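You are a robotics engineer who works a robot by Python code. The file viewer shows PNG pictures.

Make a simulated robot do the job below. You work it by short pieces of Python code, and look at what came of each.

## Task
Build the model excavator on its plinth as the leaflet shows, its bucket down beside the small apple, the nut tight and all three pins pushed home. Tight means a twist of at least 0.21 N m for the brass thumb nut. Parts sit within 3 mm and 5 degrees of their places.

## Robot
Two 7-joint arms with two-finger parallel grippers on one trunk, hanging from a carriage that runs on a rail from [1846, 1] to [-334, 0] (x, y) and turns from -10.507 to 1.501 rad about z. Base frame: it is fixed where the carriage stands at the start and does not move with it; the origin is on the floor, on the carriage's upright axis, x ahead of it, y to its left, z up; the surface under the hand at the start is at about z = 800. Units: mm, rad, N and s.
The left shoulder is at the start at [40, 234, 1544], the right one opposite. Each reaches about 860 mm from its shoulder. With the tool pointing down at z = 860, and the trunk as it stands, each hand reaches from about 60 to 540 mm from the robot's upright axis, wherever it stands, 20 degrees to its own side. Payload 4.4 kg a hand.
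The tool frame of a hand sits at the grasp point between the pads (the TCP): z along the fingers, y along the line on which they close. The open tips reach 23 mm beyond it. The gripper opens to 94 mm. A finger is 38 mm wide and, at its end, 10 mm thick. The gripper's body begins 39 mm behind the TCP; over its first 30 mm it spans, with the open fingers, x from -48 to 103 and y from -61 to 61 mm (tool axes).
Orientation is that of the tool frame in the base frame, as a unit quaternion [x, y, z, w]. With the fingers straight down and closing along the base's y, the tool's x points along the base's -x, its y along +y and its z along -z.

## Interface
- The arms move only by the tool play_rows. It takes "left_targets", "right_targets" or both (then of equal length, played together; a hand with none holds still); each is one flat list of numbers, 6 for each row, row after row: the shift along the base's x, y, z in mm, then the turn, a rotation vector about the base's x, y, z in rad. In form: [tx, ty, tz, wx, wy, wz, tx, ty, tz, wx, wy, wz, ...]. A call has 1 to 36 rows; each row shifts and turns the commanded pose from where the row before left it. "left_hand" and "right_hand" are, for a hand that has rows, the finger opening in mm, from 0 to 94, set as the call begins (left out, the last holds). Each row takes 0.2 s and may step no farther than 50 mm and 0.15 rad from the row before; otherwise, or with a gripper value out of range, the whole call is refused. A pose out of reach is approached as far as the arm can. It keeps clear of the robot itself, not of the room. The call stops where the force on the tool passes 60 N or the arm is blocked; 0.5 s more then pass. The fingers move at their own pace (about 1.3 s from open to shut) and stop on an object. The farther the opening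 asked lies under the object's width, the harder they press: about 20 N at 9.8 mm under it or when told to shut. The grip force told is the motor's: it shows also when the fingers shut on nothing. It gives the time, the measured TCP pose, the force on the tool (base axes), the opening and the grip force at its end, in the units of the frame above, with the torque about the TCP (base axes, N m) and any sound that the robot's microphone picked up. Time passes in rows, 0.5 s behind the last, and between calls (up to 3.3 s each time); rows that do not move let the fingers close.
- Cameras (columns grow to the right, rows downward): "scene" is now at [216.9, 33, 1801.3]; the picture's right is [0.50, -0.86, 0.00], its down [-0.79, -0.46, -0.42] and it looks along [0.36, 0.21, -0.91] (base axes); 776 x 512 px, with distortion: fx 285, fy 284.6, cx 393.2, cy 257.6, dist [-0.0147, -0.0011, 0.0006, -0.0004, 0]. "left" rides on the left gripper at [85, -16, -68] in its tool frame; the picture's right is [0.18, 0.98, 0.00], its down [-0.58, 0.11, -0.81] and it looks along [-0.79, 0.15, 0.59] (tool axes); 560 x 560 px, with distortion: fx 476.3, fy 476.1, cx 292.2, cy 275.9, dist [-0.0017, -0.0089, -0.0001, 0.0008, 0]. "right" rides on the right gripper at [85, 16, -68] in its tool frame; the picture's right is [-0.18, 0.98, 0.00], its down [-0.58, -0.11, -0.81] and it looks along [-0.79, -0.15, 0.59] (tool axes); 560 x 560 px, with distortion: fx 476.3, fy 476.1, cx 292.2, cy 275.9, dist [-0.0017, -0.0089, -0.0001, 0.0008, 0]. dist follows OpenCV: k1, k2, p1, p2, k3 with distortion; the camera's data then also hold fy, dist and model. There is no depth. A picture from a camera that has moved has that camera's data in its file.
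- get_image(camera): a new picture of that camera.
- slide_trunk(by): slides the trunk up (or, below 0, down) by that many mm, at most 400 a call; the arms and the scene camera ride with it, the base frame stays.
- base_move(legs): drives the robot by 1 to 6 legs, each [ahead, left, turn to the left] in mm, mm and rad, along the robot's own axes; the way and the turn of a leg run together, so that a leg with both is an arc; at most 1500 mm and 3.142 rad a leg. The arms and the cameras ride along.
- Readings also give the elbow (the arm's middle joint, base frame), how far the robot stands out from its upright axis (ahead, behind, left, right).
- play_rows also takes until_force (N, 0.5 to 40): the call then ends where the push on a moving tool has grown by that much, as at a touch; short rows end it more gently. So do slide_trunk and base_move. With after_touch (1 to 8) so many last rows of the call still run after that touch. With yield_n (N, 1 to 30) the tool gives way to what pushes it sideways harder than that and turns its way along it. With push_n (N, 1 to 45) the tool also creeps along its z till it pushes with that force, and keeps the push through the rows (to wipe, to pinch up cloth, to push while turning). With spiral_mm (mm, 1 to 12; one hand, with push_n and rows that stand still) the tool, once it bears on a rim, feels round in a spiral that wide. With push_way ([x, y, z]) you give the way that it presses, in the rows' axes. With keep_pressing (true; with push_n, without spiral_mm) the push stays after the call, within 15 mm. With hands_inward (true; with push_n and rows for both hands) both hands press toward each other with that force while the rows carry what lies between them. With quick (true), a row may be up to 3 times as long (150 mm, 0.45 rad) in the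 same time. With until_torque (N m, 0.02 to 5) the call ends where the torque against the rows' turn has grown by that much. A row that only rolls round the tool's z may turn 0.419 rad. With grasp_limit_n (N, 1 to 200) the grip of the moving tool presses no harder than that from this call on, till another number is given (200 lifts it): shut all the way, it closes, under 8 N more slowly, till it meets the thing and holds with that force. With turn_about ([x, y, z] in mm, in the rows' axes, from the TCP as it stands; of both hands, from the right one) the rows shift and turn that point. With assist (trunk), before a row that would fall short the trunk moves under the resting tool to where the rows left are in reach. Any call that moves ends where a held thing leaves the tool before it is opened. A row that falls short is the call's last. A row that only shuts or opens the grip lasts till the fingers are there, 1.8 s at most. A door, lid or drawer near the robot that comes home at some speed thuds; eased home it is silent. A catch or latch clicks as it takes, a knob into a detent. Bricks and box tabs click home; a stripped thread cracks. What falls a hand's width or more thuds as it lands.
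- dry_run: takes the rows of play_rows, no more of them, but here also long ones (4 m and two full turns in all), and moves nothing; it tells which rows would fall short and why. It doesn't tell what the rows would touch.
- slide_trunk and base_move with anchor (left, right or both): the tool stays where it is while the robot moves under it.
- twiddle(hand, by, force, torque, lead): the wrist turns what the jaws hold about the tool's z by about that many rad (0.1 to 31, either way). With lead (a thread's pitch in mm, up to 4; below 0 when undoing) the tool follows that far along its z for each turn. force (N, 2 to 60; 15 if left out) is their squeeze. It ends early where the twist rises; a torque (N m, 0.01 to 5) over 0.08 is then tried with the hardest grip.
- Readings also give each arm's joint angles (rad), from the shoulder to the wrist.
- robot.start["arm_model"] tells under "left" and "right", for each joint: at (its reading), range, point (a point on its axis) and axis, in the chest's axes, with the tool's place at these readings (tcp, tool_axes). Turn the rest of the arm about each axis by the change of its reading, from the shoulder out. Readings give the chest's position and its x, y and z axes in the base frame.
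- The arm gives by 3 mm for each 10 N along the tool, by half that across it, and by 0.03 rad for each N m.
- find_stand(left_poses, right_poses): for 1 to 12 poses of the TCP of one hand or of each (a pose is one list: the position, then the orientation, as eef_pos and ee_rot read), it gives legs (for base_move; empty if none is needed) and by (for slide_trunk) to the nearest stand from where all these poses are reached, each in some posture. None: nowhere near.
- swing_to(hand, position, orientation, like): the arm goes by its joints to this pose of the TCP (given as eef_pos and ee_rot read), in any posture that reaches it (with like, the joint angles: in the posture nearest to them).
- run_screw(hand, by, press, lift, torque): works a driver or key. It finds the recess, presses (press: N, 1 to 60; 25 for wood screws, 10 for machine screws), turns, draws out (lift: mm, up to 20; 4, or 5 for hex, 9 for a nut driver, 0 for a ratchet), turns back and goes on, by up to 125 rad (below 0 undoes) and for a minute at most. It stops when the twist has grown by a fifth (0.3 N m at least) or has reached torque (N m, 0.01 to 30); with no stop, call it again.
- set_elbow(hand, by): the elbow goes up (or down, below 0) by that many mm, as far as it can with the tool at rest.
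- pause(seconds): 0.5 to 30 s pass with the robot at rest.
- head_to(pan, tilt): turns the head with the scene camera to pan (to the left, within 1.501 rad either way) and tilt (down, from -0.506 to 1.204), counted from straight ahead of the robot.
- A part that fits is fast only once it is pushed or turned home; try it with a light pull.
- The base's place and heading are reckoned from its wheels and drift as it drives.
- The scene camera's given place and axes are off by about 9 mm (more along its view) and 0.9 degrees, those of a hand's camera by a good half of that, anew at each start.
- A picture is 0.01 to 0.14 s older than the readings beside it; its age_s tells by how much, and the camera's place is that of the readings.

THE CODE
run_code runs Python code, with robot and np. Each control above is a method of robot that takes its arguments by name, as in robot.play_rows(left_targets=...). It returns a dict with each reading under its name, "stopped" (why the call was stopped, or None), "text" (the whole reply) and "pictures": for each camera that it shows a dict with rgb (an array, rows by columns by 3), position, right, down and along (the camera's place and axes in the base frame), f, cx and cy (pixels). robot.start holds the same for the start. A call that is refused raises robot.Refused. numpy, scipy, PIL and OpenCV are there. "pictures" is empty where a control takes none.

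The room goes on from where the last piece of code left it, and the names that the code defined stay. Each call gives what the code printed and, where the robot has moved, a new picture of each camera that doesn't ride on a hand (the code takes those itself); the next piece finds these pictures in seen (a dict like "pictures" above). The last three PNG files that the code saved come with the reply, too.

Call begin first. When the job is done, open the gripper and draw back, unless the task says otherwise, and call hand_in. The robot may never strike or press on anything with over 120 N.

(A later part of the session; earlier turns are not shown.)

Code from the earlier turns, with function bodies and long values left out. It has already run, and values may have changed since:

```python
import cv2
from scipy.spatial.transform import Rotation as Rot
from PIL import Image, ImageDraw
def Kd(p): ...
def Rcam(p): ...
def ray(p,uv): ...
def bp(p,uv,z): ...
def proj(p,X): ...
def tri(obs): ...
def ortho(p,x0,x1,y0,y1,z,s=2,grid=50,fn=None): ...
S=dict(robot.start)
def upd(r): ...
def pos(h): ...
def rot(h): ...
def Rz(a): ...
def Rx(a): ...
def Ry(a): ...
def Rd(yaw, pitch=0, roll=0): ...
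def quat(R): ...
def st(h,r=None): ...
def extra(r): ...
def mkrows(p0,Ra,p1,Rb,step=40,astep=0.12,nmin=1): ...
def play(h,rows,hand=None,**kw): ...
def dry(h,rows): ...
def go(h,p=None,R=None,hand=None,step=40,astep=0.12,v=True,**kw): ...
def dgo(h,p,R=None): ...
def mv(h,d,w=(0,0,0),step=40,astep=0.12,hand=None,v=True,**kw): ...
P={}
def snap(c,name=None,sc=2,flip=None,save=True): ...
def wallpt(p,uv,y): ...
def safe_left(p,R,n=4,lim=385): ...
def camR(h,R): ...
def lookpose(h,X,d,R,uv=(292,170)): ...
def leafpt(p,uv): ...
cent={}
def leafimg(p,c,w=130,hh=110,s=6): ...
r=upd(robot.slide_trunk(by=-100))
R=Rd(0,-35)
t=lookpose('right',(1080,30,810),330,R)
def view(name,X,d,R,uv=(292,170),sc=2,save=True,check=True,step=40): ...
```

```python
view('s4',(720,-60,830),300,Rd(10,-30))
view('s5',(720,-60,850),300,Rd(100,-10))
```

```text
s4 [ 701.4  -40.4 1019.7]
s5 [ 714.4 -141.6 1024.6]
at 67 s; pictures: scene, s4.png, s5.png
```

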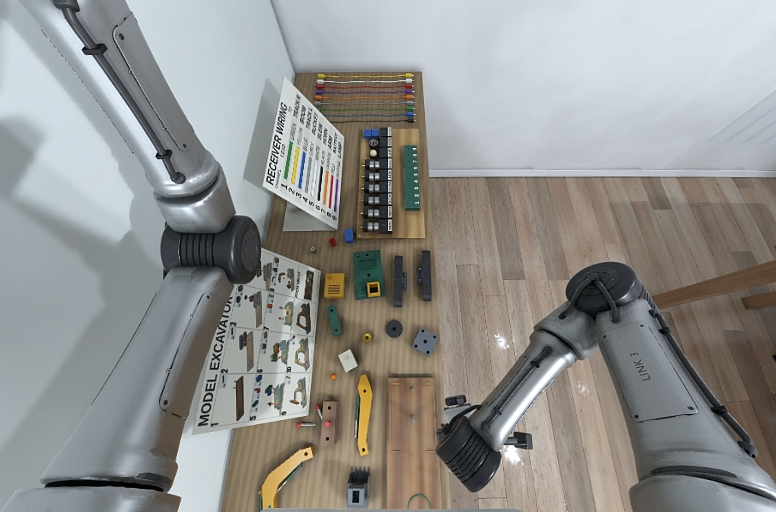

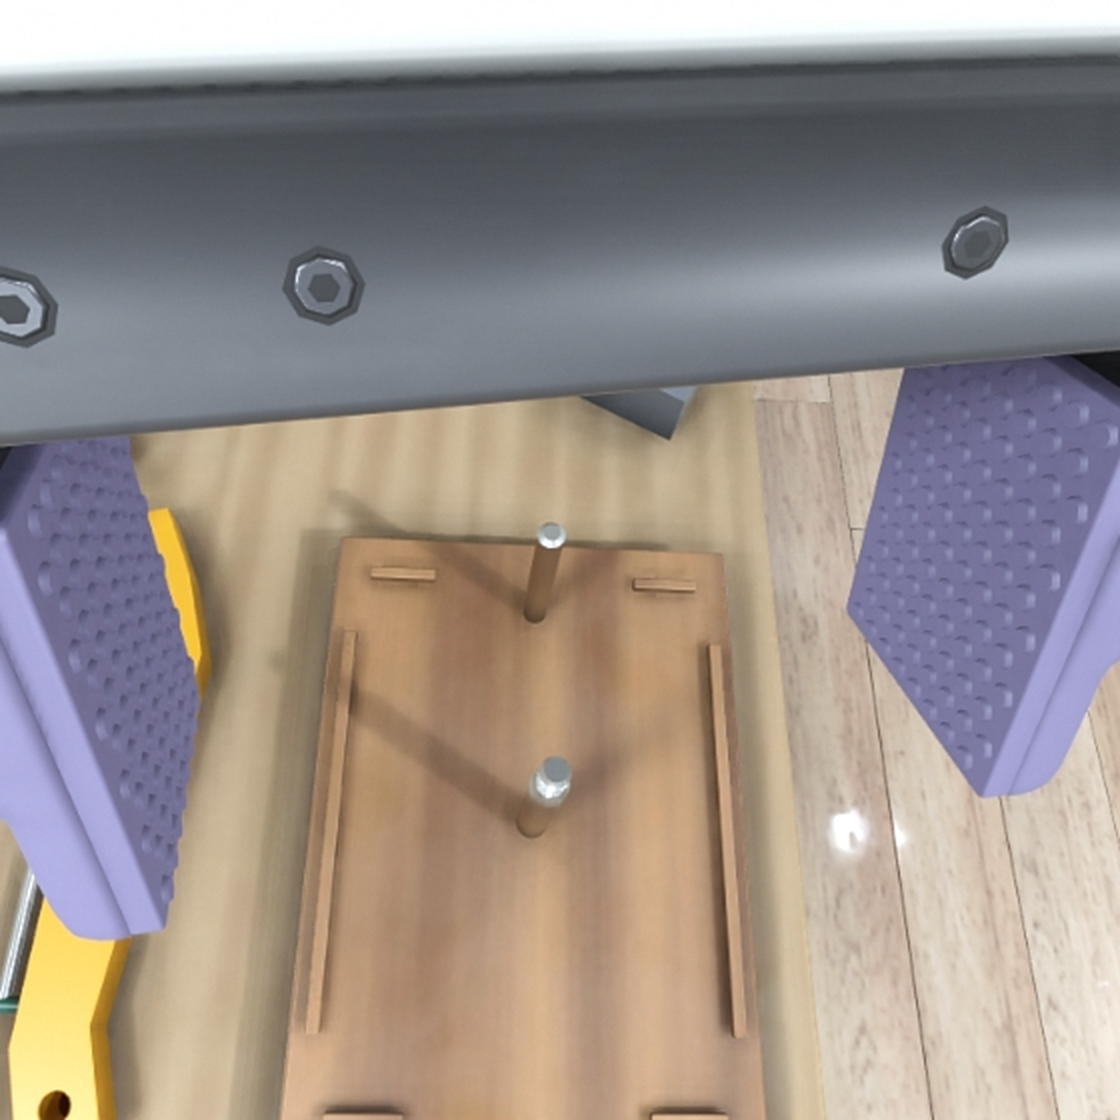

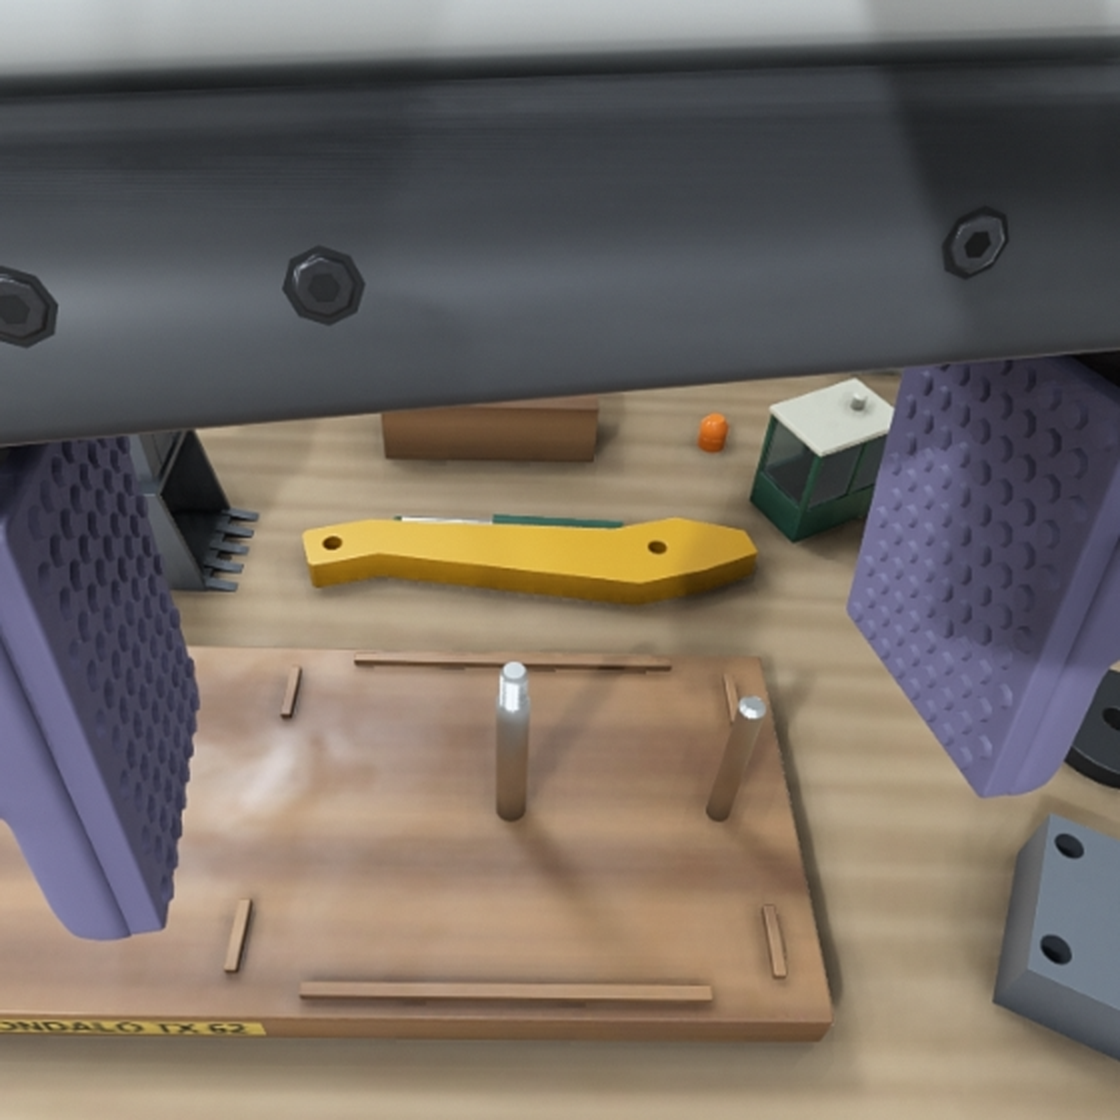

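```python
def U(u,v): return (559.25-u/2,559.25-v/2)
def T(*a):
    obs=[(P[a[i]],U(*a[i+1])) for i in range(0,len(a),2)]
    X,e=tri(obs); print(X,e); return X
def B(n,uv,z):
    X=bp(P[n],U(*uv),z); print(X); return X
T('s4',(555,770),'s5',(514,670)); T('s4',(551,534),'s5',(752,707)); T('s4',(342,538),'s5',(761,657)); T('s4',(721,553),'s5',(832,1021))
T('s3',(641,803),'s5',(1069,845));T('s3',(761,870),'s5',(1056,948))
for uv in [(708,666),(820,726),(761,870),(641,803),(733,764)]: B('s3',uv,830)
```

```text
[710.977 -55.893 898.715] [5.0, 4.2]
[780.225 -56.656 884.101] [3.3, 3.3]
[806.133  10.046 822.977] [3.9, 3.6]
[ 804.285 -123.049  825.36 ] [2.5, 3.1]
[889.766 -71.604 834.924] [2.3, 2.3]
[ 872.406 -104.757  835.518] [2.3, 2.6]
[931.983 -94.087 830.   ]
[ 914.507 -127.688  830.   ]
[ 872.006 -105.791  830.   ]
[889.603 -71.888 830.   ]
[901.903 -99.81  830.   ]
at 67 s; pictures: none, as the robot has not moved
```

```python
Xb=np.array([902,-100,832.])
cal=[(100,-20,0,260,(292,170)),(100,0,0,240,(292,120)),(60,-10,15,250,(220,150)),(10,-5,0,260,(330,200)),(10,-35,-15,220,(292,100)),(-40,-15,0,240,(250,250)),(-80,-15,0,250,(292,170)),(-80,-35,10,220,(350,80)),(-20,-40,20,300,(292,260)),(50,-30,-20,220,(292,220)),(140,-20,0,240,(292,170)),(180,-15,0,250,(292,170))]
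for i,(y,pt,ro,d,uv) in enumerate(cal):
    print(i,lookpose('right',Xb,d,Rd(y,pt,ro),uv))
```

```text
0 [ 892.46  -136.986  980.352]
1 [ 901.25  -153.372  959.029]
2 [ 870.748 -124.942  973.211]
3 [ 816.226 -117.397  956.285]
4 [930.056 -58.243 941.631]
5 [874.909 -26.43  936.704]
6 [908.861 -54.868 967.817]
7 [ 870.138 -145.528  943.042]
8 [ 863.729 -101.036 1018.08 ]
9 [852.949 -94.649 931.127]
10 [ 914.654 -128.072  961.788]
11 [ 945.255 -114.594  967.817]
at 67 s; pictures: none, as the robot has not moved
```

```python
cal[9]=(50,-30,-20,255,(292,220))
order=[0,1,10,11,2,9,3,4,8,5,6,7]
for i in order:
    y,pt,ro,d,uv=cal[i]
    if i==2: go('right',(900,-120,985),Rd(100,-15),v=False)
    view('c%d'%i,Xb,d,Rd(y,pt,ro),uv,save=False)
st('right')
ims=[P['c%d'%i]['rgb'][::-1,::-1] for i in range(12) if 'c%d'%i in P]
while len(ims)<12: ims.append(ims[0]*0)
Image.fromarray(np.vstack([np.hstack(ims[k*4:k*4+4]) for k in range(3)])).resize((1680,1260)).save('m.png')
```

```text
c0 [ 891.3 -136.1  982.5]
c1 [ 902.1 -155.   959.3]
c10 [ 915.7 -128.7  962.1]
c11 [ 944.3 -113.8  967.2]
c2 [ 870.  -125.8  974.9]
c9 [837.5 -94.3 960.3]
c3 [ 814.5 -118.   957.9]
c4 [931.8 -59.2 939.8]
c8 [ 862.   -99.4 1019.9]
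c5 [875.2 -26.5 935.7]
c6 [909.3 -54.6 968.4]
c7 [ 870.  -145.1  942.2]
right t 101.4 pos [ 870.  -145.1  942.2] yaw -85.7 z [ 0.069  0.585 -0.808] F [0.1, 0.2, -0.2] T [0.01, -0.02, 0.0] w 94.4 gf 0.0 stop None
    j [0.271, 0.878, -1.213, 1.986, 0.883, -0.689, 2.374] elb [710.6, -502.7, 1193.5] out [637.0, 94.0, 306.0, 580.0] base [593.0, 0.5, -0.013] chest z 1444.6
at 101 s; pictures: scene, m.png
```

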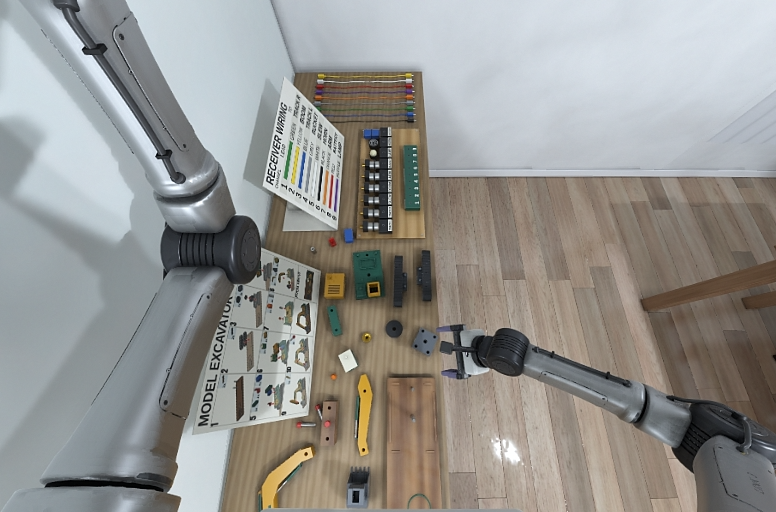

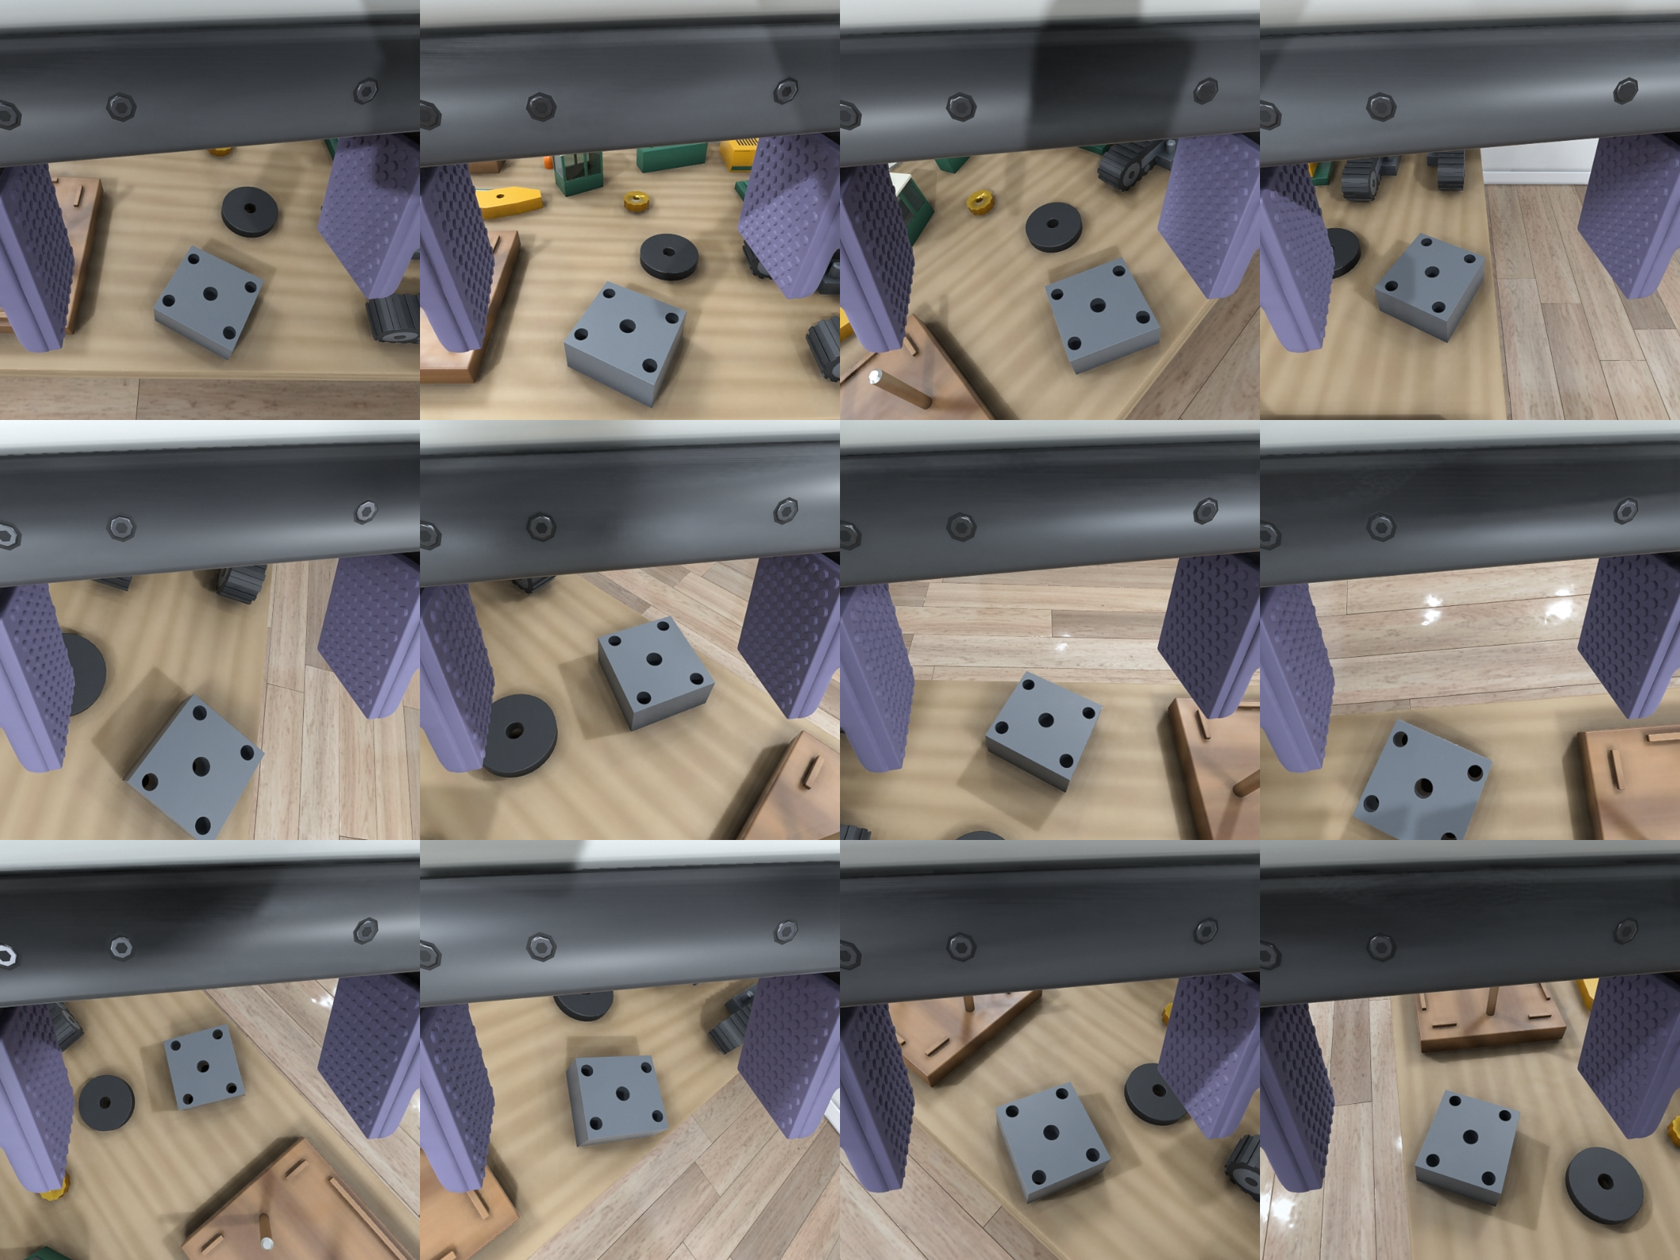

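```python
from scipy.optimize import least_squares
from scipy import ndimage as ndi
H0=np.array([[931.5,-93.5,833],[914,-126.5,833],[872.3,-105,833],[889.7,-71.7,833],[902,-99.2,833.]])
def darkblob(p,uv,rad=22):
    g=p['rgb'].astype(float).mean(2)
    u,v=int(round(uv[0])),int(round(uv[1]))
    if u<rad or v<rad or u>559-rad or v>559-rad: return None
    w=g[v-rad:v+rad+1,u-rad:u+rad+1]
    w4=cv2.resize(w,None,fx=4,fy=4,interpolation=cv2.INTER_CUBIC)
    bg=np.percentile(w,60); lo=np.percentile(w,4)
    m=w4<(bg*0.6+lo*0.4)
    lab,n=ndi.label(m)
    best=None
    for k in range(1,n+1):
        mk=ndi.binary_fill_holes(lab==k)
        if mk.sum()<16*50 or mk[0].any() or mk[-1].any() or mk[:,0].any() or mk[:,-1].any(): continue
        c=max(cv2.findContours(mk.astype(np.uint8),cv2.RETR_EXTERNAL,cv2.CHAIN_APPROX_NONE)[0],key=len)
        (x,y),(a,b),an=cv2.fitEllipse(c)
        q=mk.sum()/(np.pi*a*b/4)
        r=np.array([(x+.5)/4-.5-rad+u,(y+.5)/4-.5-rad+v])
        if best is None or np.linalg.norm(r-uv)<np.linalg.norm(best[0]-uv): best=(r,a/4,b/4,q)
    return best
names=['c%d'%i for i in range(12)]+['s3']
obs=[]
for n in names:
    for k in range(5):
        uv=proj(P[n],H0[k]); b=darkblob(P[n],uv)
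        if b is not None and 0.97<b[3]<1.08: obs.append((n,k,b[0]))
print(len(obs))
def corr(p,c):
    q=dict(p); R=Rcam(p); R2=R@Rot.from_rotvec(c[3:6]).as_matrix()
    q['position']=np.array(p['position'])+R@c[:3]; q['right'],q['down'],q['along']=R2.T
    if len(c)>6: q['f']=p['f']*(1+c[6]); q['fy']=p['fy']*(1+c[6])
    return q
def res(x,nc):
    c=x[:nc]; H=x[nc:].reshape(5,3); Q={n:corr(P[n],c) for n in names}
    return np.concatenate([proj(Q[n],H[k])-uv for n,k,uv in obs])
for nc in (6,7):
    s=least_squares(res,np.r_[np.zeros(nc),H0.ravel()],args=(nc,),loss='soft_l1')
    print(s.x[:nc]*np.array([1,1,1,57.3,57.3,57.3,100][:nc]),np.sqrt(np.mean(s.fun**2))); print(s.x[nc:].reshape(5,3))
    J=s.jac; print('sd',np.sqrt(np.diag(np.linalg.inv(J.T@J)))[:nc]*np.sqrt(np.mean(s.fun**2))*np.array([1,1,1,57.3,57.3,57.3,100][:nc]))
    if nc==6: CAL=s.x[:6].copy(); HB=s.x[6:].reshape(5,3); f6=s.fun.reshape(-1,2)
for n in names: print(n,np.array([f6[i] for i,o in enumerate(obs) if o[0]==n]).mean(0),sum(o[0]==n for o in obs))
```

```text
57
[ 5.509  3.819 -1.273  0.513 -0.152 -0.299] 0.9679641245569462
[[ 933.053  -90.517  828.665]
 [ 915.836 -124.935  828.161]
 [ 872.646 -102.87   828.755]
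 [ 890.146  -68.775  828.345]
 [ 902.999  -96.958  828.032]]
sd [1.135 1.173 0.79  0.229 0.238 0.189]
[ 4.874  2.34   7.369  0.195  0.005 -0.279 -3.792] 0.9239409992236701
[[ 933.049  -90.588  828.453]
 [ 915.821 -125.059  827.992]
 [ 872.575 -102.913  828.501]
 [ 890.117  -68.774  828.062]
 [ 903.023  -97.009  827.693]]
sd [1.091 1.253 3.751 0.264 0.243 0.178 1.631]
c0 [-0.461 -0.564] 5
c1 [ 0.652 -0.434] 3
c2 [0.82  1.552] 5
c3 [2.018 0.114] 5
c4 [-1.079 -0.383] 4
c5 [-0.134 -0.253] 5
c6 [1.623 0.049] 5
c7 [-0.309  1.643] 3
c8 [-0.782  0.062] 5
c9 [1.052 0.197] 5
c10 [-0.979 -2.157] 3
c11 [-0.887  0.406] 4
s3 [-0.651 -0.303] 5
at 101 s; pictures: none, as the robot has not moved
```

```python
Xb=np.array([903,-97,828.])
cal2=[(-70,0,0,175,(292,170)),(-30,-5,0,170,(292,120)),(0,0,0,170,(292,200)),(0,-25,0,450,(292,170)),(20,-10,0,420,(230,60)),(45,0,0,170,(280,150)),(90,0,0,168,(292,170)),(90,-25,10,420,(360,250)),(90,-25,-10,400,(230,80)),(90,10,0,200,(292,170)),(120,0,10,185,(292,150)),(150,0,0,175,(292,190)),(180,0,0,180,(292,160)),(170,-20,0,380,(292,200))]
go('right',(900,-100,985),Rd(-70,-10),v=False)
for i,(y,pt,ro,d,uv) in enumerate(cal2):
    view('c%d'%(i+12),Xb,d,Rd(y,pt,ro),uv,save=False)
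go('right',(900,-100,1000),Rd(90,0))
```

```text
c12 [897.9 -68.  889.9]
c13 [898.7 -92.3 897.4]
c14 [870.7 -89.8 881.5]
c15 [ 827.7  -59.  1163.1]
c16 [ 829.8  -48.4 1136.1]
c17 [ 884.6 -105.7  891.8]
c18 [ 898.6 -120.3  885.2]
c19 [ 950.3 -235.8 1103.1]
c20 [ 790.5  -89.3 1105.3]
c21 [ 893.1 -154.6  898.9]
c22 [ 924.  -118.9  906.3]
c23 [ 927.5 -118.7  886.1]
c24 [ 933.9 -103.1  897.4]
c25 [ 993.  -147.6 1077.7]
right t 143.7 pos [ 899.4 -100.1 1002.8] yaw 90.2 z [-0.003 -0.003 -1.   ] F [0.6, -0.6, 1.1] T [0.01, 0.03, -0.04] w 94.4 gf 0.1 stop None
    j [0.916, 0.585, -1.758, 2.077, 0.819, -1.4, 0.031] elb [888.2, -416.9, 1243.6] out [637.0, 94.0, 306.0, 485.0] base [593.0, 0.5, -0.013] chest z 1444.9
   >> right joints allow a turn about the tool's z of: [4.363, -3.491]
at 144 s; pictures: scene
```

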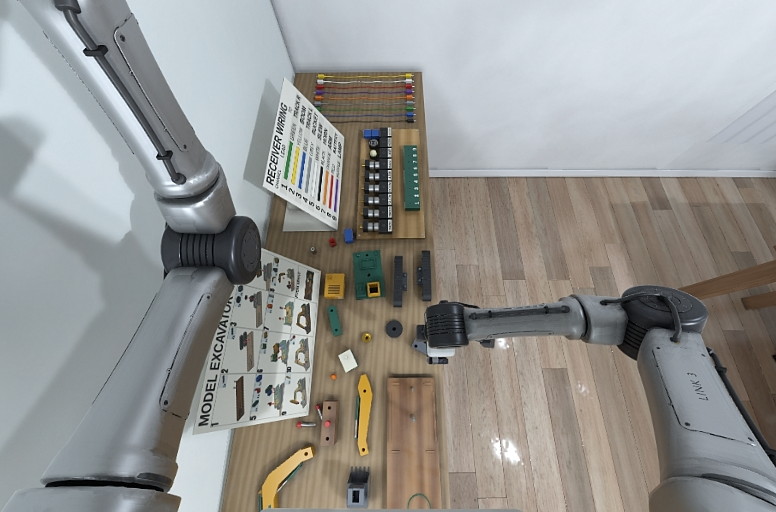

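```python
names=[n for n in P if n[0]=='c']+['s3']
obs=[]
for n in names:
    q=corr(P[n],CAL)
    dist=np.linalg.norm(q['position']-HB[4])
    for k in range(5):
        uv=proj(q,HB[k]); b=darkblob(P[n],uv,rad=int(476/dist*8+4))
        if b is not None and 0.97<b[3]<1.08 and np.linalg.norm(b[0]-uv)<7: obs.append((n,k,b[0]))
names=[n for n in names if sum(o[0]==n for o in obs)>=2]
print(len(obs),len(names))
# nominal mount
Ms=[];ts=[]
for n in names:
    if n=='s3': continue
    p=P[n]; Rt=Rot.from_quat(p['S']['right_ee_rot']).as_matrix(); Ms.append(Rt.T@Rcam(p)); ts.append(Rt.T@(p['position']-np.array(p['S']['right_eef_pos'])))
Mn=Rot.from_matrix(Ms).mean().as_matrix(); tn=np.mean(ts,0); print(Mn.T,tn,np.std(ts,0))
def noisy(p,e):
    q=dict(p); R=Rcam(p); Rt=R@Mn.T; t=p['position']-Rt@tn; dR=Rot.from_rotvec(e[3:]).as_matrix()
    q['position']=t+e[:3]+dR@Rt@tn; q['right'],q['down'],q['along']=(dR@R).T; return q
byn={n:[(k,uv) for m,k,uv in obs if m==n] for n in names}
def res2(x,sp,stt,sr):
    c=x[:6]; H=x[6:21].reshape(5,3); E=x[21:].reshape(-1,6); o=[]
    for i,n in enumerate(names):
        q=corr(noisy(P[n],E[i]),c); o.append(((proj(q,H[[k for k,_ in byn[n]]])-np.array([u for _,u in byn[n]]))/sp).ravel())
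    o.append((E/np.array([stt]*3+[sr]*3)).ravel()); o.append(c/np.array([3]*3+[0.006]*3)); o.append((H[:,2]-H[:,2].mean())/0.05)
    return np.concatenate(o)
for stt,sr in [(0.3,0.002),(0.4,0.001),(0.2,0.003)]:
    s=least_squares(res2,np.r_[CAL,HB.ravel(),np.zeros(6*len(names))],args=(0.25,stt,sr),loss='soft_l1',f_scale=2,x_scale='jac')
    J=s.jac; C=np.linalg.inv(J.T@J); E=s.x[21:].reshape(-1,6)
    print(stt,sr,s.x[:6]*np.array([1,1,1,57.3,57.3,57.3]),'sd',np.sqrt(np.diag(C))[:6]*np.array([1,1,1,57.3,57.3,57.3]),'cost',2*s.cost,'n',2*len(obs),'pix',np.sqrt(np.mean(s.fun[:2*len(obs)]**2))*.25,E.std(0))
    if stt==0.3: CAL2=s.x[:6].copy(); HB2=s.x[6:21].reshape(5,3)
print(HB2)
```

```text
123 26
[[-0.184  0.983  0.   ]
 [-0.582 -0.109 -0.806]
 [-0.792 -0.148  0.592]] [ 85.506  16.046 -68.723] [0.836 0.915 0.642]
0.3 0.002 [ 3.134  1.283 -0.88  -0.035  0.314  0.092] sd [0.293 0.412 0.489 0.061 0.081 0.107] cost 120.34952734255722 n 246 pix 0.06700877798724691 [0.347 0.328 0.224 0.002 0.001 0.001]
0.4 0.001 [ 3.249  1.129 -0.624 -0.058  0.27   0.159] sd [0.291 0.417 0.527 0.055 0.073 0.099] cost 108.27286121129612 n 246 pix 0.06169663447550525 [0.464 0.531 0.315 0.    0.    0.   ]
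0.2 0.003 [ 3.046  1.342 -1.025 -0.018  0.353  0.026] sd [0.3   0.434 0.459 0.069 0.092 0.119] cost 126.35775878996822 n 246 pix 0.084402233174734 [0.235 0.12  0.114 0.003 0.003 0.001]
[[ 932.791  -90.473  828.784]
 [ 915.356 -124.374  828.761]
 [ 872.569 -102.344  828.775]
 [ 890.     -68.476  828.772]
 [ 902.666  -96.416  828.743]]
at 144 s; pictures: none, as the robot has not moved
```

```python
for stt,sr in [(0.5,0.0005),(0.5,0.0002),(0.5,0.001)]:
    s=least_squares(res2,np.r_[CAL2,HB2.ravel(),np.zeros(6*len(names))],args=(0.12,stt,sr),loss='soft_l1',f_scale=2,x_scale='jac')
    J=s.jac; C=np.linalg.inv(J.T@J); E=s.x[21:].reshape(-1,6)
    print(stt,sr,s.x[:6]*np.array([1,1,1,57.3,57.3,57.3]),'sd',np.sqrt(np.diag(C))[:6]*np.array([1,1,1,57.3,57.3,57.3]),'cost',2*s.cost,'pix',np.sqrt(np.mean(s.fun[:2*len(obs)]**2))*.12,E.std(0)*[1,1,1,1e3,1e3,1e3])
    if sr==0.001: E1=E.copy(); CAL3=s.x[:6].copy(); HB3=s.x[6:21].reshape(5,3)
# is the reading's noise the same as the camera's?
dd=[]
for i,n in enumerate(names):
    if n=='s3': continue
    p=P[n]; Rt=Rcam(p)@Mn.T; t=p['position']-Rt@tn
    dd.append(np.r_[np.array(p['S']['right_eef_pos'])-t,E1[i,:3]])
dd=np.array(dd); print(dd.std(0)); print([np.corrcoef(dd[:,k],dd[:,k+3])[0,1] for k in range(3)])
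for i in range(3):
    r=robot.pause(seconds=0.5); print(r['right_eef_pos'],r['right_ee_rot'],robot.get_image(camera='right')['pictures']['right']['position'])
for i in range(3):
    r=robot.play_rows(right_targets=[0]*6); print(r['right_eef_pos'],r['right_ee_rot'],robot.get_image(camera='right')['pictures']['right']['position'], list(r['pictures']))
```

```text
0.5 0.0005 [ 3.324  1.334 -0.412 -0.023  0.251  0.166] sd [0.265 0.361 0.483 0.036 0.066 0.073] cost 112.4042421223746 pix 0.04128901515755995 [0.525 0.615 0.452 0.097 0.097 0.127]
0.5 0.0002 [ 3.325  1.323 -0.405 -0.025  0.251  0.165] sd [0.261 0.359 0.483 0.035 0.064 0.072] cost 115.78501380965164 pix 0.04395930778916893 [0.536 0.628 0.456 0.016 0.016 0.024]
0.5 0.001 [ 3.311  1.36  -0.437 -0.017  0.254  0.163] sd [0.276 0.37  0.484 0.039 0.07  0.078] cost 104.20064185283803 pix 0.036771486548121284 [0.495 0.578 0.438 0.344 0.335 0.33 ]
[0.737 0.816 0.788 0.502 0.56  0.443]
[np.float64(0.5707868833185676), np.float64(0.879910153633285), np.float64(0.6934401019053207)]
[899.3, -99.8, 1002.6] [0.707, -0.707, 0.0, 0.002] [ 882.9 -185.4 1071.1]
[899.3, -99.8, 1002.6] [0.707, -0.707, 0.0, 0.002] [ 882.9 -185.4 1071. ]
[899.3, -99.8, 1002.6] [0.707, -0.707, 0.0, 0.002] [ 882.9 -185.4 1071.1]
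[899.3, -99.8, 1002.6] [0.707, -0.707, 0.0, 0.002] [ 882.9 -185.4 1071.1] []
[899.3, -99.8, 1002.6] [0.707, -0.707, 0.0, 0.002] [ 882.9 -185.4 1071.1] []
[899.3, -99.8, 1002.6] [0.707, -0.707, 0.0, 0.002] [ 882.9 -185.5 1071.1] []
at 146 s; pictures: scene
```

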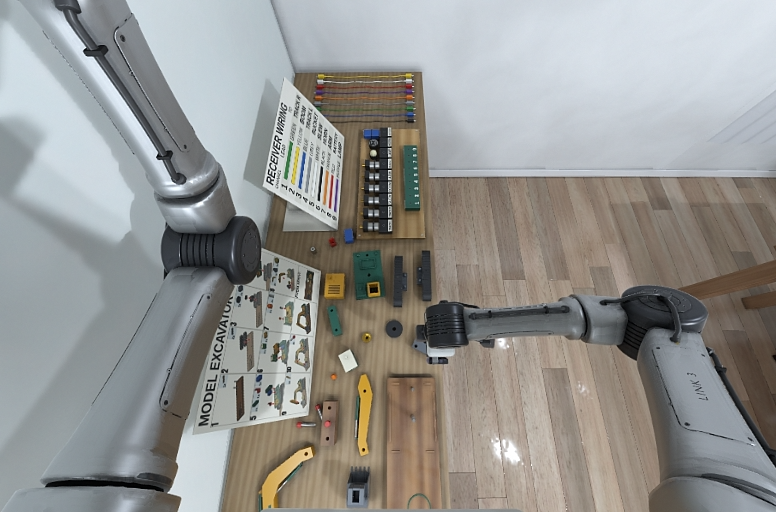

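```python
RAW={n:P[n] for n in P}
def avgcam(p):
    q=dict(p); Rt=Rcam(p)@Mn.T; t=p['position']-Rt@tn; t2=np.array(p['S']['right_eef_pos'])
    if np.linalg.norm(t-t2)<4: t=(t+t2)/2
    q['position']=t+Rt@tn; q['tp']=t; q['tR']=Rt; return q
for n in names: P[n]=avgcam(RAW[n])
s=least_squares(res2,np.r_[CAL3,HB3.ravel(),np.zeros(6*len(names))],args=(0.1,0.4,0.0002),loss='soft_l1',f_scale=2,x_scale='jac')
J=s.jac; C=np.linalg.inv(J.T@J); E=s.x[21:].reshape(-1,6)
print(s.x[:6]*np.array([1,1,1,57.3,57.3,57.3]),'sd',np.sqrt(np.diag(C))[:6]*np.array([1,1,1,57.3,57.3,57.3]),E.std(0))
CAL=s.x[:6].copy(); HB=s.x[6:21].reshape(5,3); print(HB)
print([np.linalg.norm(HB[i]-HB[(i+1)%4]) for i in range(4)])
for n in RAW: P[n]=corr(avgcam(RAW[n]),CAL)
def snap(c,name=None,sc=2,flip=True,save=True):
    upd(robot.pause(seconds=0.5))
    r=robot.get_image(camera=c); p=r['pictures'][c]
    p['S']={k:v for k,v in S.items() if k!='arm_model'}
    if c=='right': p=corr(avgcam(p),CAL)
    if name: P[name]=p
    if save:
        im=Image.fromarray(p['rgb']); im=im.resize((int(im.width*sc),int(im.height*sc)),Image.LANCZOS)
        if flip and c!='scene': im=im.rotate(180)
        im.save((name or c)+'.png')
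    return p
def view(name,X,d,R,uv=(292,170),sc=2,save=True,check=True,step=40):
    t=lookpose('right',X,d,R,uv)
    if check:
        txt=dry('right',mkrows(pos('right'),rot('right'),t,R,45,0.14)[:36])
        if 'every row' not in txt: print(name,t,txt); return None
    r=go('right',t,R,v=False,step=step)
    p=snap('right',name,sc=sc,flip=True,save=save); print(name,p['tp'])
    return p
T('s4',(555,770),'s5',(514,670)); T('s4',(551,534),'s5',(752,707)); T('s4',(342,538),'s5',(761,657)); T('s4',(721,553),'s5',(832,1021))
T('s4',(532,826),'s5',(511,811));T('s4',(535,614),'s5',(718,813))
```

```text
[ 3.454  1.194 -0.079 -0.021  0.226  0.187] sd [0.209 0.286 0.378 0.03  0.052 0.059] [0.424 0.322 0.314 0.    0.    0.   ]
[[ 932.791  -90.471  828.675]
 [ 915.329 -124.223  828.642]
 [ 872.7   -102.152  828.656]
 [ 890.165  -68.421  828.653]
 [ 902.737  -96.317  828.608]]
[np.float64(38.00131675286298), np.float64(48.00360501552026), np.float64(37.984374700894044), np.float64(47.99190335556245)]
[709.244 -51.707 896.634] [1.0, 0.8]
[779.091 -52.332 881.635] [1.1, 1.1]
[805.022  14.839 820.41 ] [0.1, 0.1]
[ 803.857 -119.292  820.55 ] [1.3, 1.6]
[708.725 -52.057 819.196] [0.3, 0.2]
[778.987 -52.616 820.445] [0.2, 0.2]
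at 146 s; pictures: none, as the robot has not moved
```

```python
view('t1',(1100,-75,820),300,Rd(100,0))
view('t2',(1100,-75,820),290,Rd(100,-40))
view('t3',(1100,60,820),290,Rd(100,-25))
```

```text
t1 [1098.788 -187.2    975.798]
t2 [1075.159  -57.967 1002.379]
t3 [1087.498   25.56   996.908]
at 152 s; pictures: scene, t1.png, t2.png, t3.png
```

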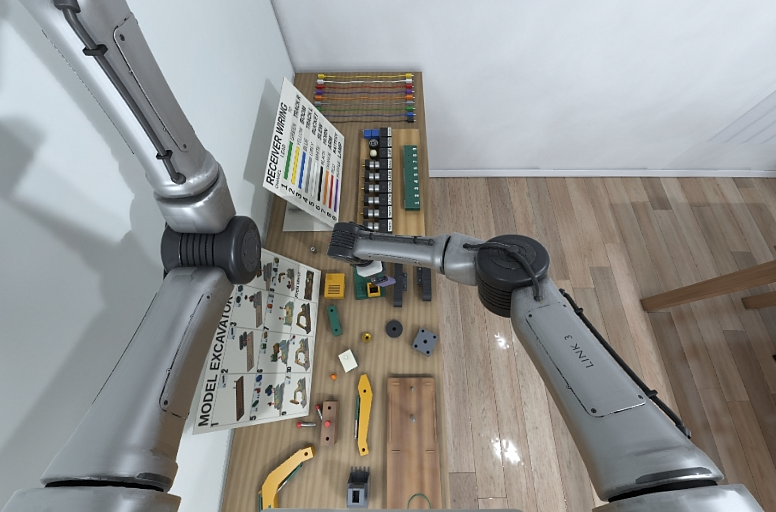

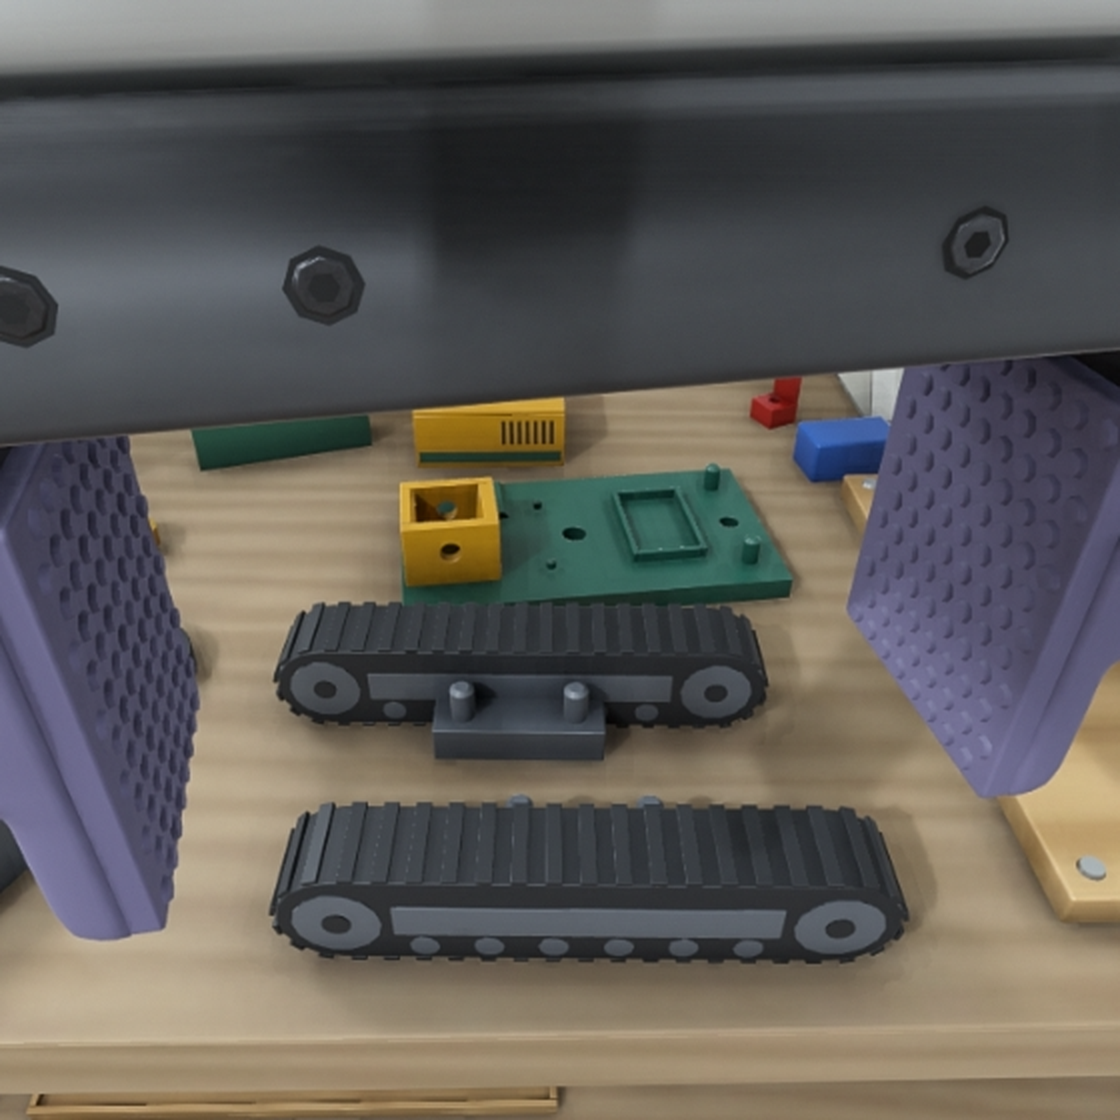

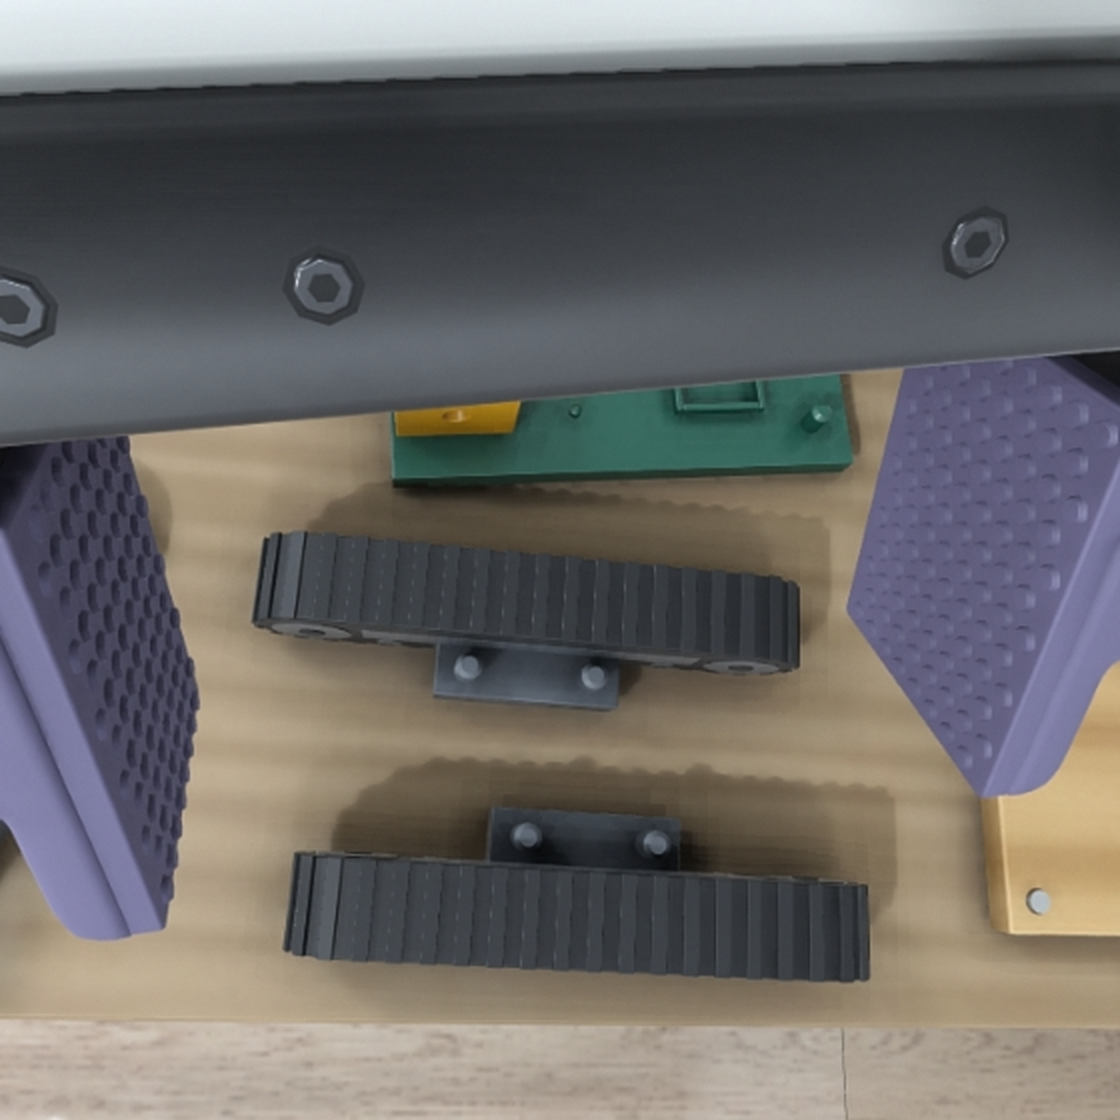

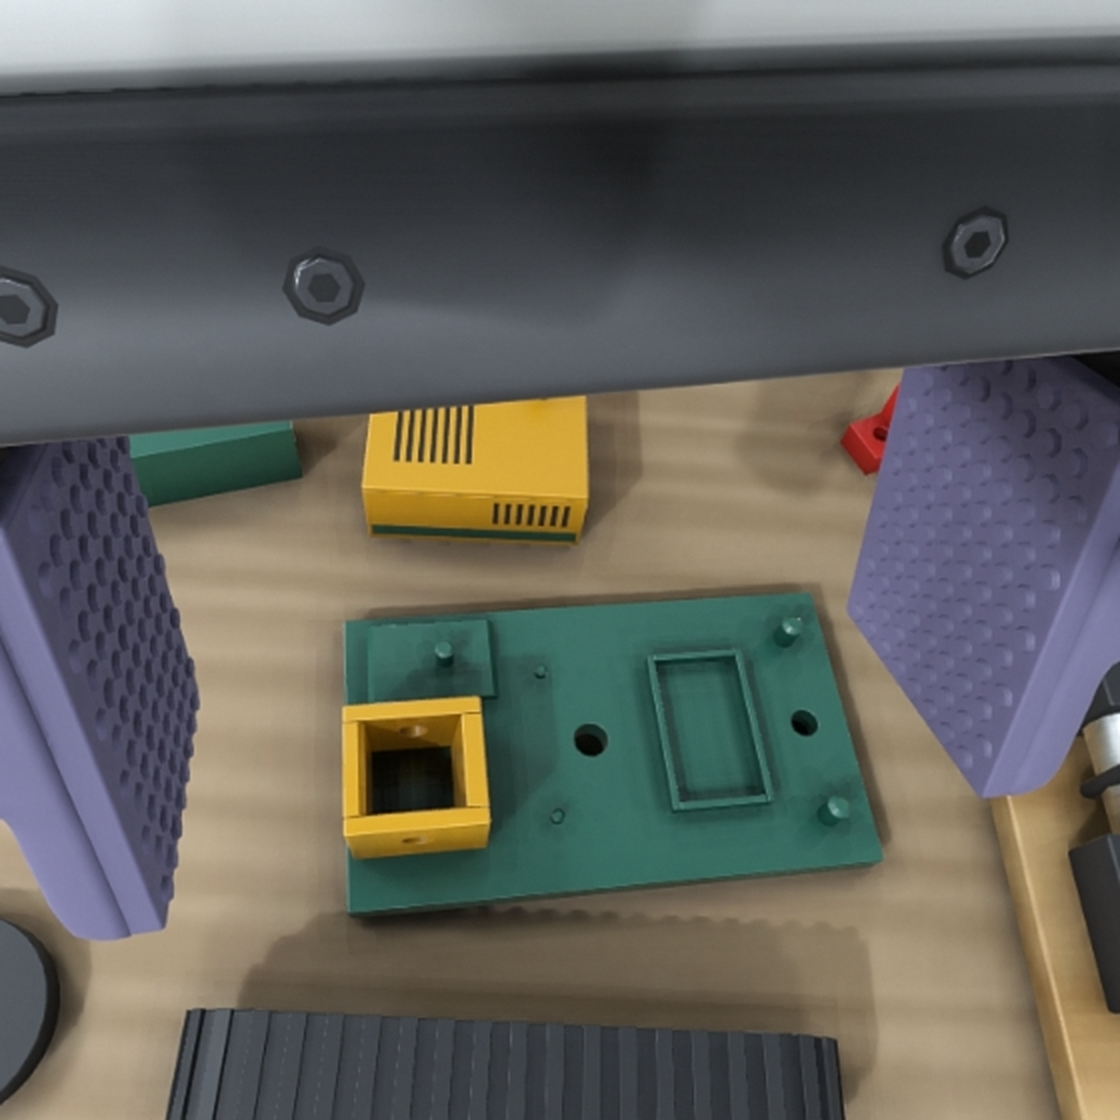

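```python
T('t1',(461,688),'t2',(467,665),'s1',(525,871)); T('t1',(576,688),'t2',(594,675),'s1',(533,737))
T('t1',(519,800),'t2',(526,834),'s1',(689,805)); T('t1',(650,801),'t2',(655,842),'s1',(686,681))
print('ledge'); T('t1',(432,729),'t2',(433,695)); T('t1',(606,729),'t2',(616,708))
print('wheel'); T('t1',(324,689),'t2',(311,632)); T('t1',(715,693),'t2',(741,667))
def ortho(p,x0,x1,y0,y1,z,s=6,grid=10,fn=None,gain=1,pts=None,polys=None,fr=None):
    if isinstance(p,str): p=P[p]
    xs=x0+(np.arange(int((x1-x0)*s))+.5)/s; ys=y1-(np.arange(int((y1-y0)*s))+.5)/s
    XX,YY=np.meshgrid(xs,ys)
    W=np.c_[XX.ravel(),YY.ravel(),np.full(XX.size,z)]
    if fr is not None: W=W@fr[1].T+fr[0]
    uv=proj(p,W).astype(np.float32)
    im=cv2.remap(p['rgb'],uv[:,0].reshape(XX.shape),uv[:,1].reshape(XX.shape),cv2.INTER_CUBIC)
    if gain!=1: im=(255*(im/255.)**(1/gain)).astype(np.uint8)
    im=np.ascontiguousarray(im)
    px=lambda x,y:(int(round(((x-x0)*s-.5)*16)),int(round(((y1-y)*s-.5)*16)))
    if grid:
        for x in np.arange(np.ceil(x0/grid)*grid,x1,grid):
            u=int((x-x0)*s); cv2.putText(im,'%d'%x,(u-10,12),0,0.38,(255,255,0),1)
            for y in np.arange(np.ceil(y0/grid)*grid,y1,grid):
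                cv2.drawMarker(im,(u,int((y1-y)*s)),(0,255,255),cv2.MARKER_CROSS,4,1)
        for y in np.arange(np.ceil(y0/grid)*grid,y1,grid):
            v=int((y1-y)*s); cv2.putText(im,'%d'%y,(2,v+4),0,0.38,(255,255,0),1)
    for q in (pts or []):
        if len(q)>2: cv2.circle(im,px(q[0],q[1]),int(q[2]*s*16),(255,0,0),1,cv2.LINE_AA,4)
        else: cv2.circle(im,px(q[0],q[1]),24,(255,0,0),-1,cv2.LINE_AA,4)
    for q in (polys or []):
        cv2.polylines(im,[np.array([px(a[0],a[1]) for a in q],np.int32)],True,(255,0,0),1,cv2.LINE_AA,4)
    if fn: Image.fromarray(im).save(fn)
    return im
ortho('t2',990,1210,-150,10,842.5,6,10,'a.png',1.6)
ortho('s4',600,820,-135,25,823.5,6,10,'b.png');
ortho('s5',600,820,-135,25,823.5,6,10,'c.png');
```

```text
[1071.452  -40.009  826.393] [0.4, 1.1, 1.2]
[1109.688  -41.428  827.064] [0.5, 1.3, 1.1]
[1090.96   -87.962  826.396] [0.7, 1.0, 1.3]
[1129.038  -89.049  826.299] [0.4, 1.0, 1.0]
ledge
[1061.539  -47.506  814.686] [0.3, 0.3]
[1119.163  -48.922  814.851] [0.4, 0.4]
wheel
[1023.288  -30.442  817.579] [0.6, 0.6]
[1158.42   -34.434  817.031] [0.7, 0.7]
at 152 s; pictures: a.png, b.png, c.png
```

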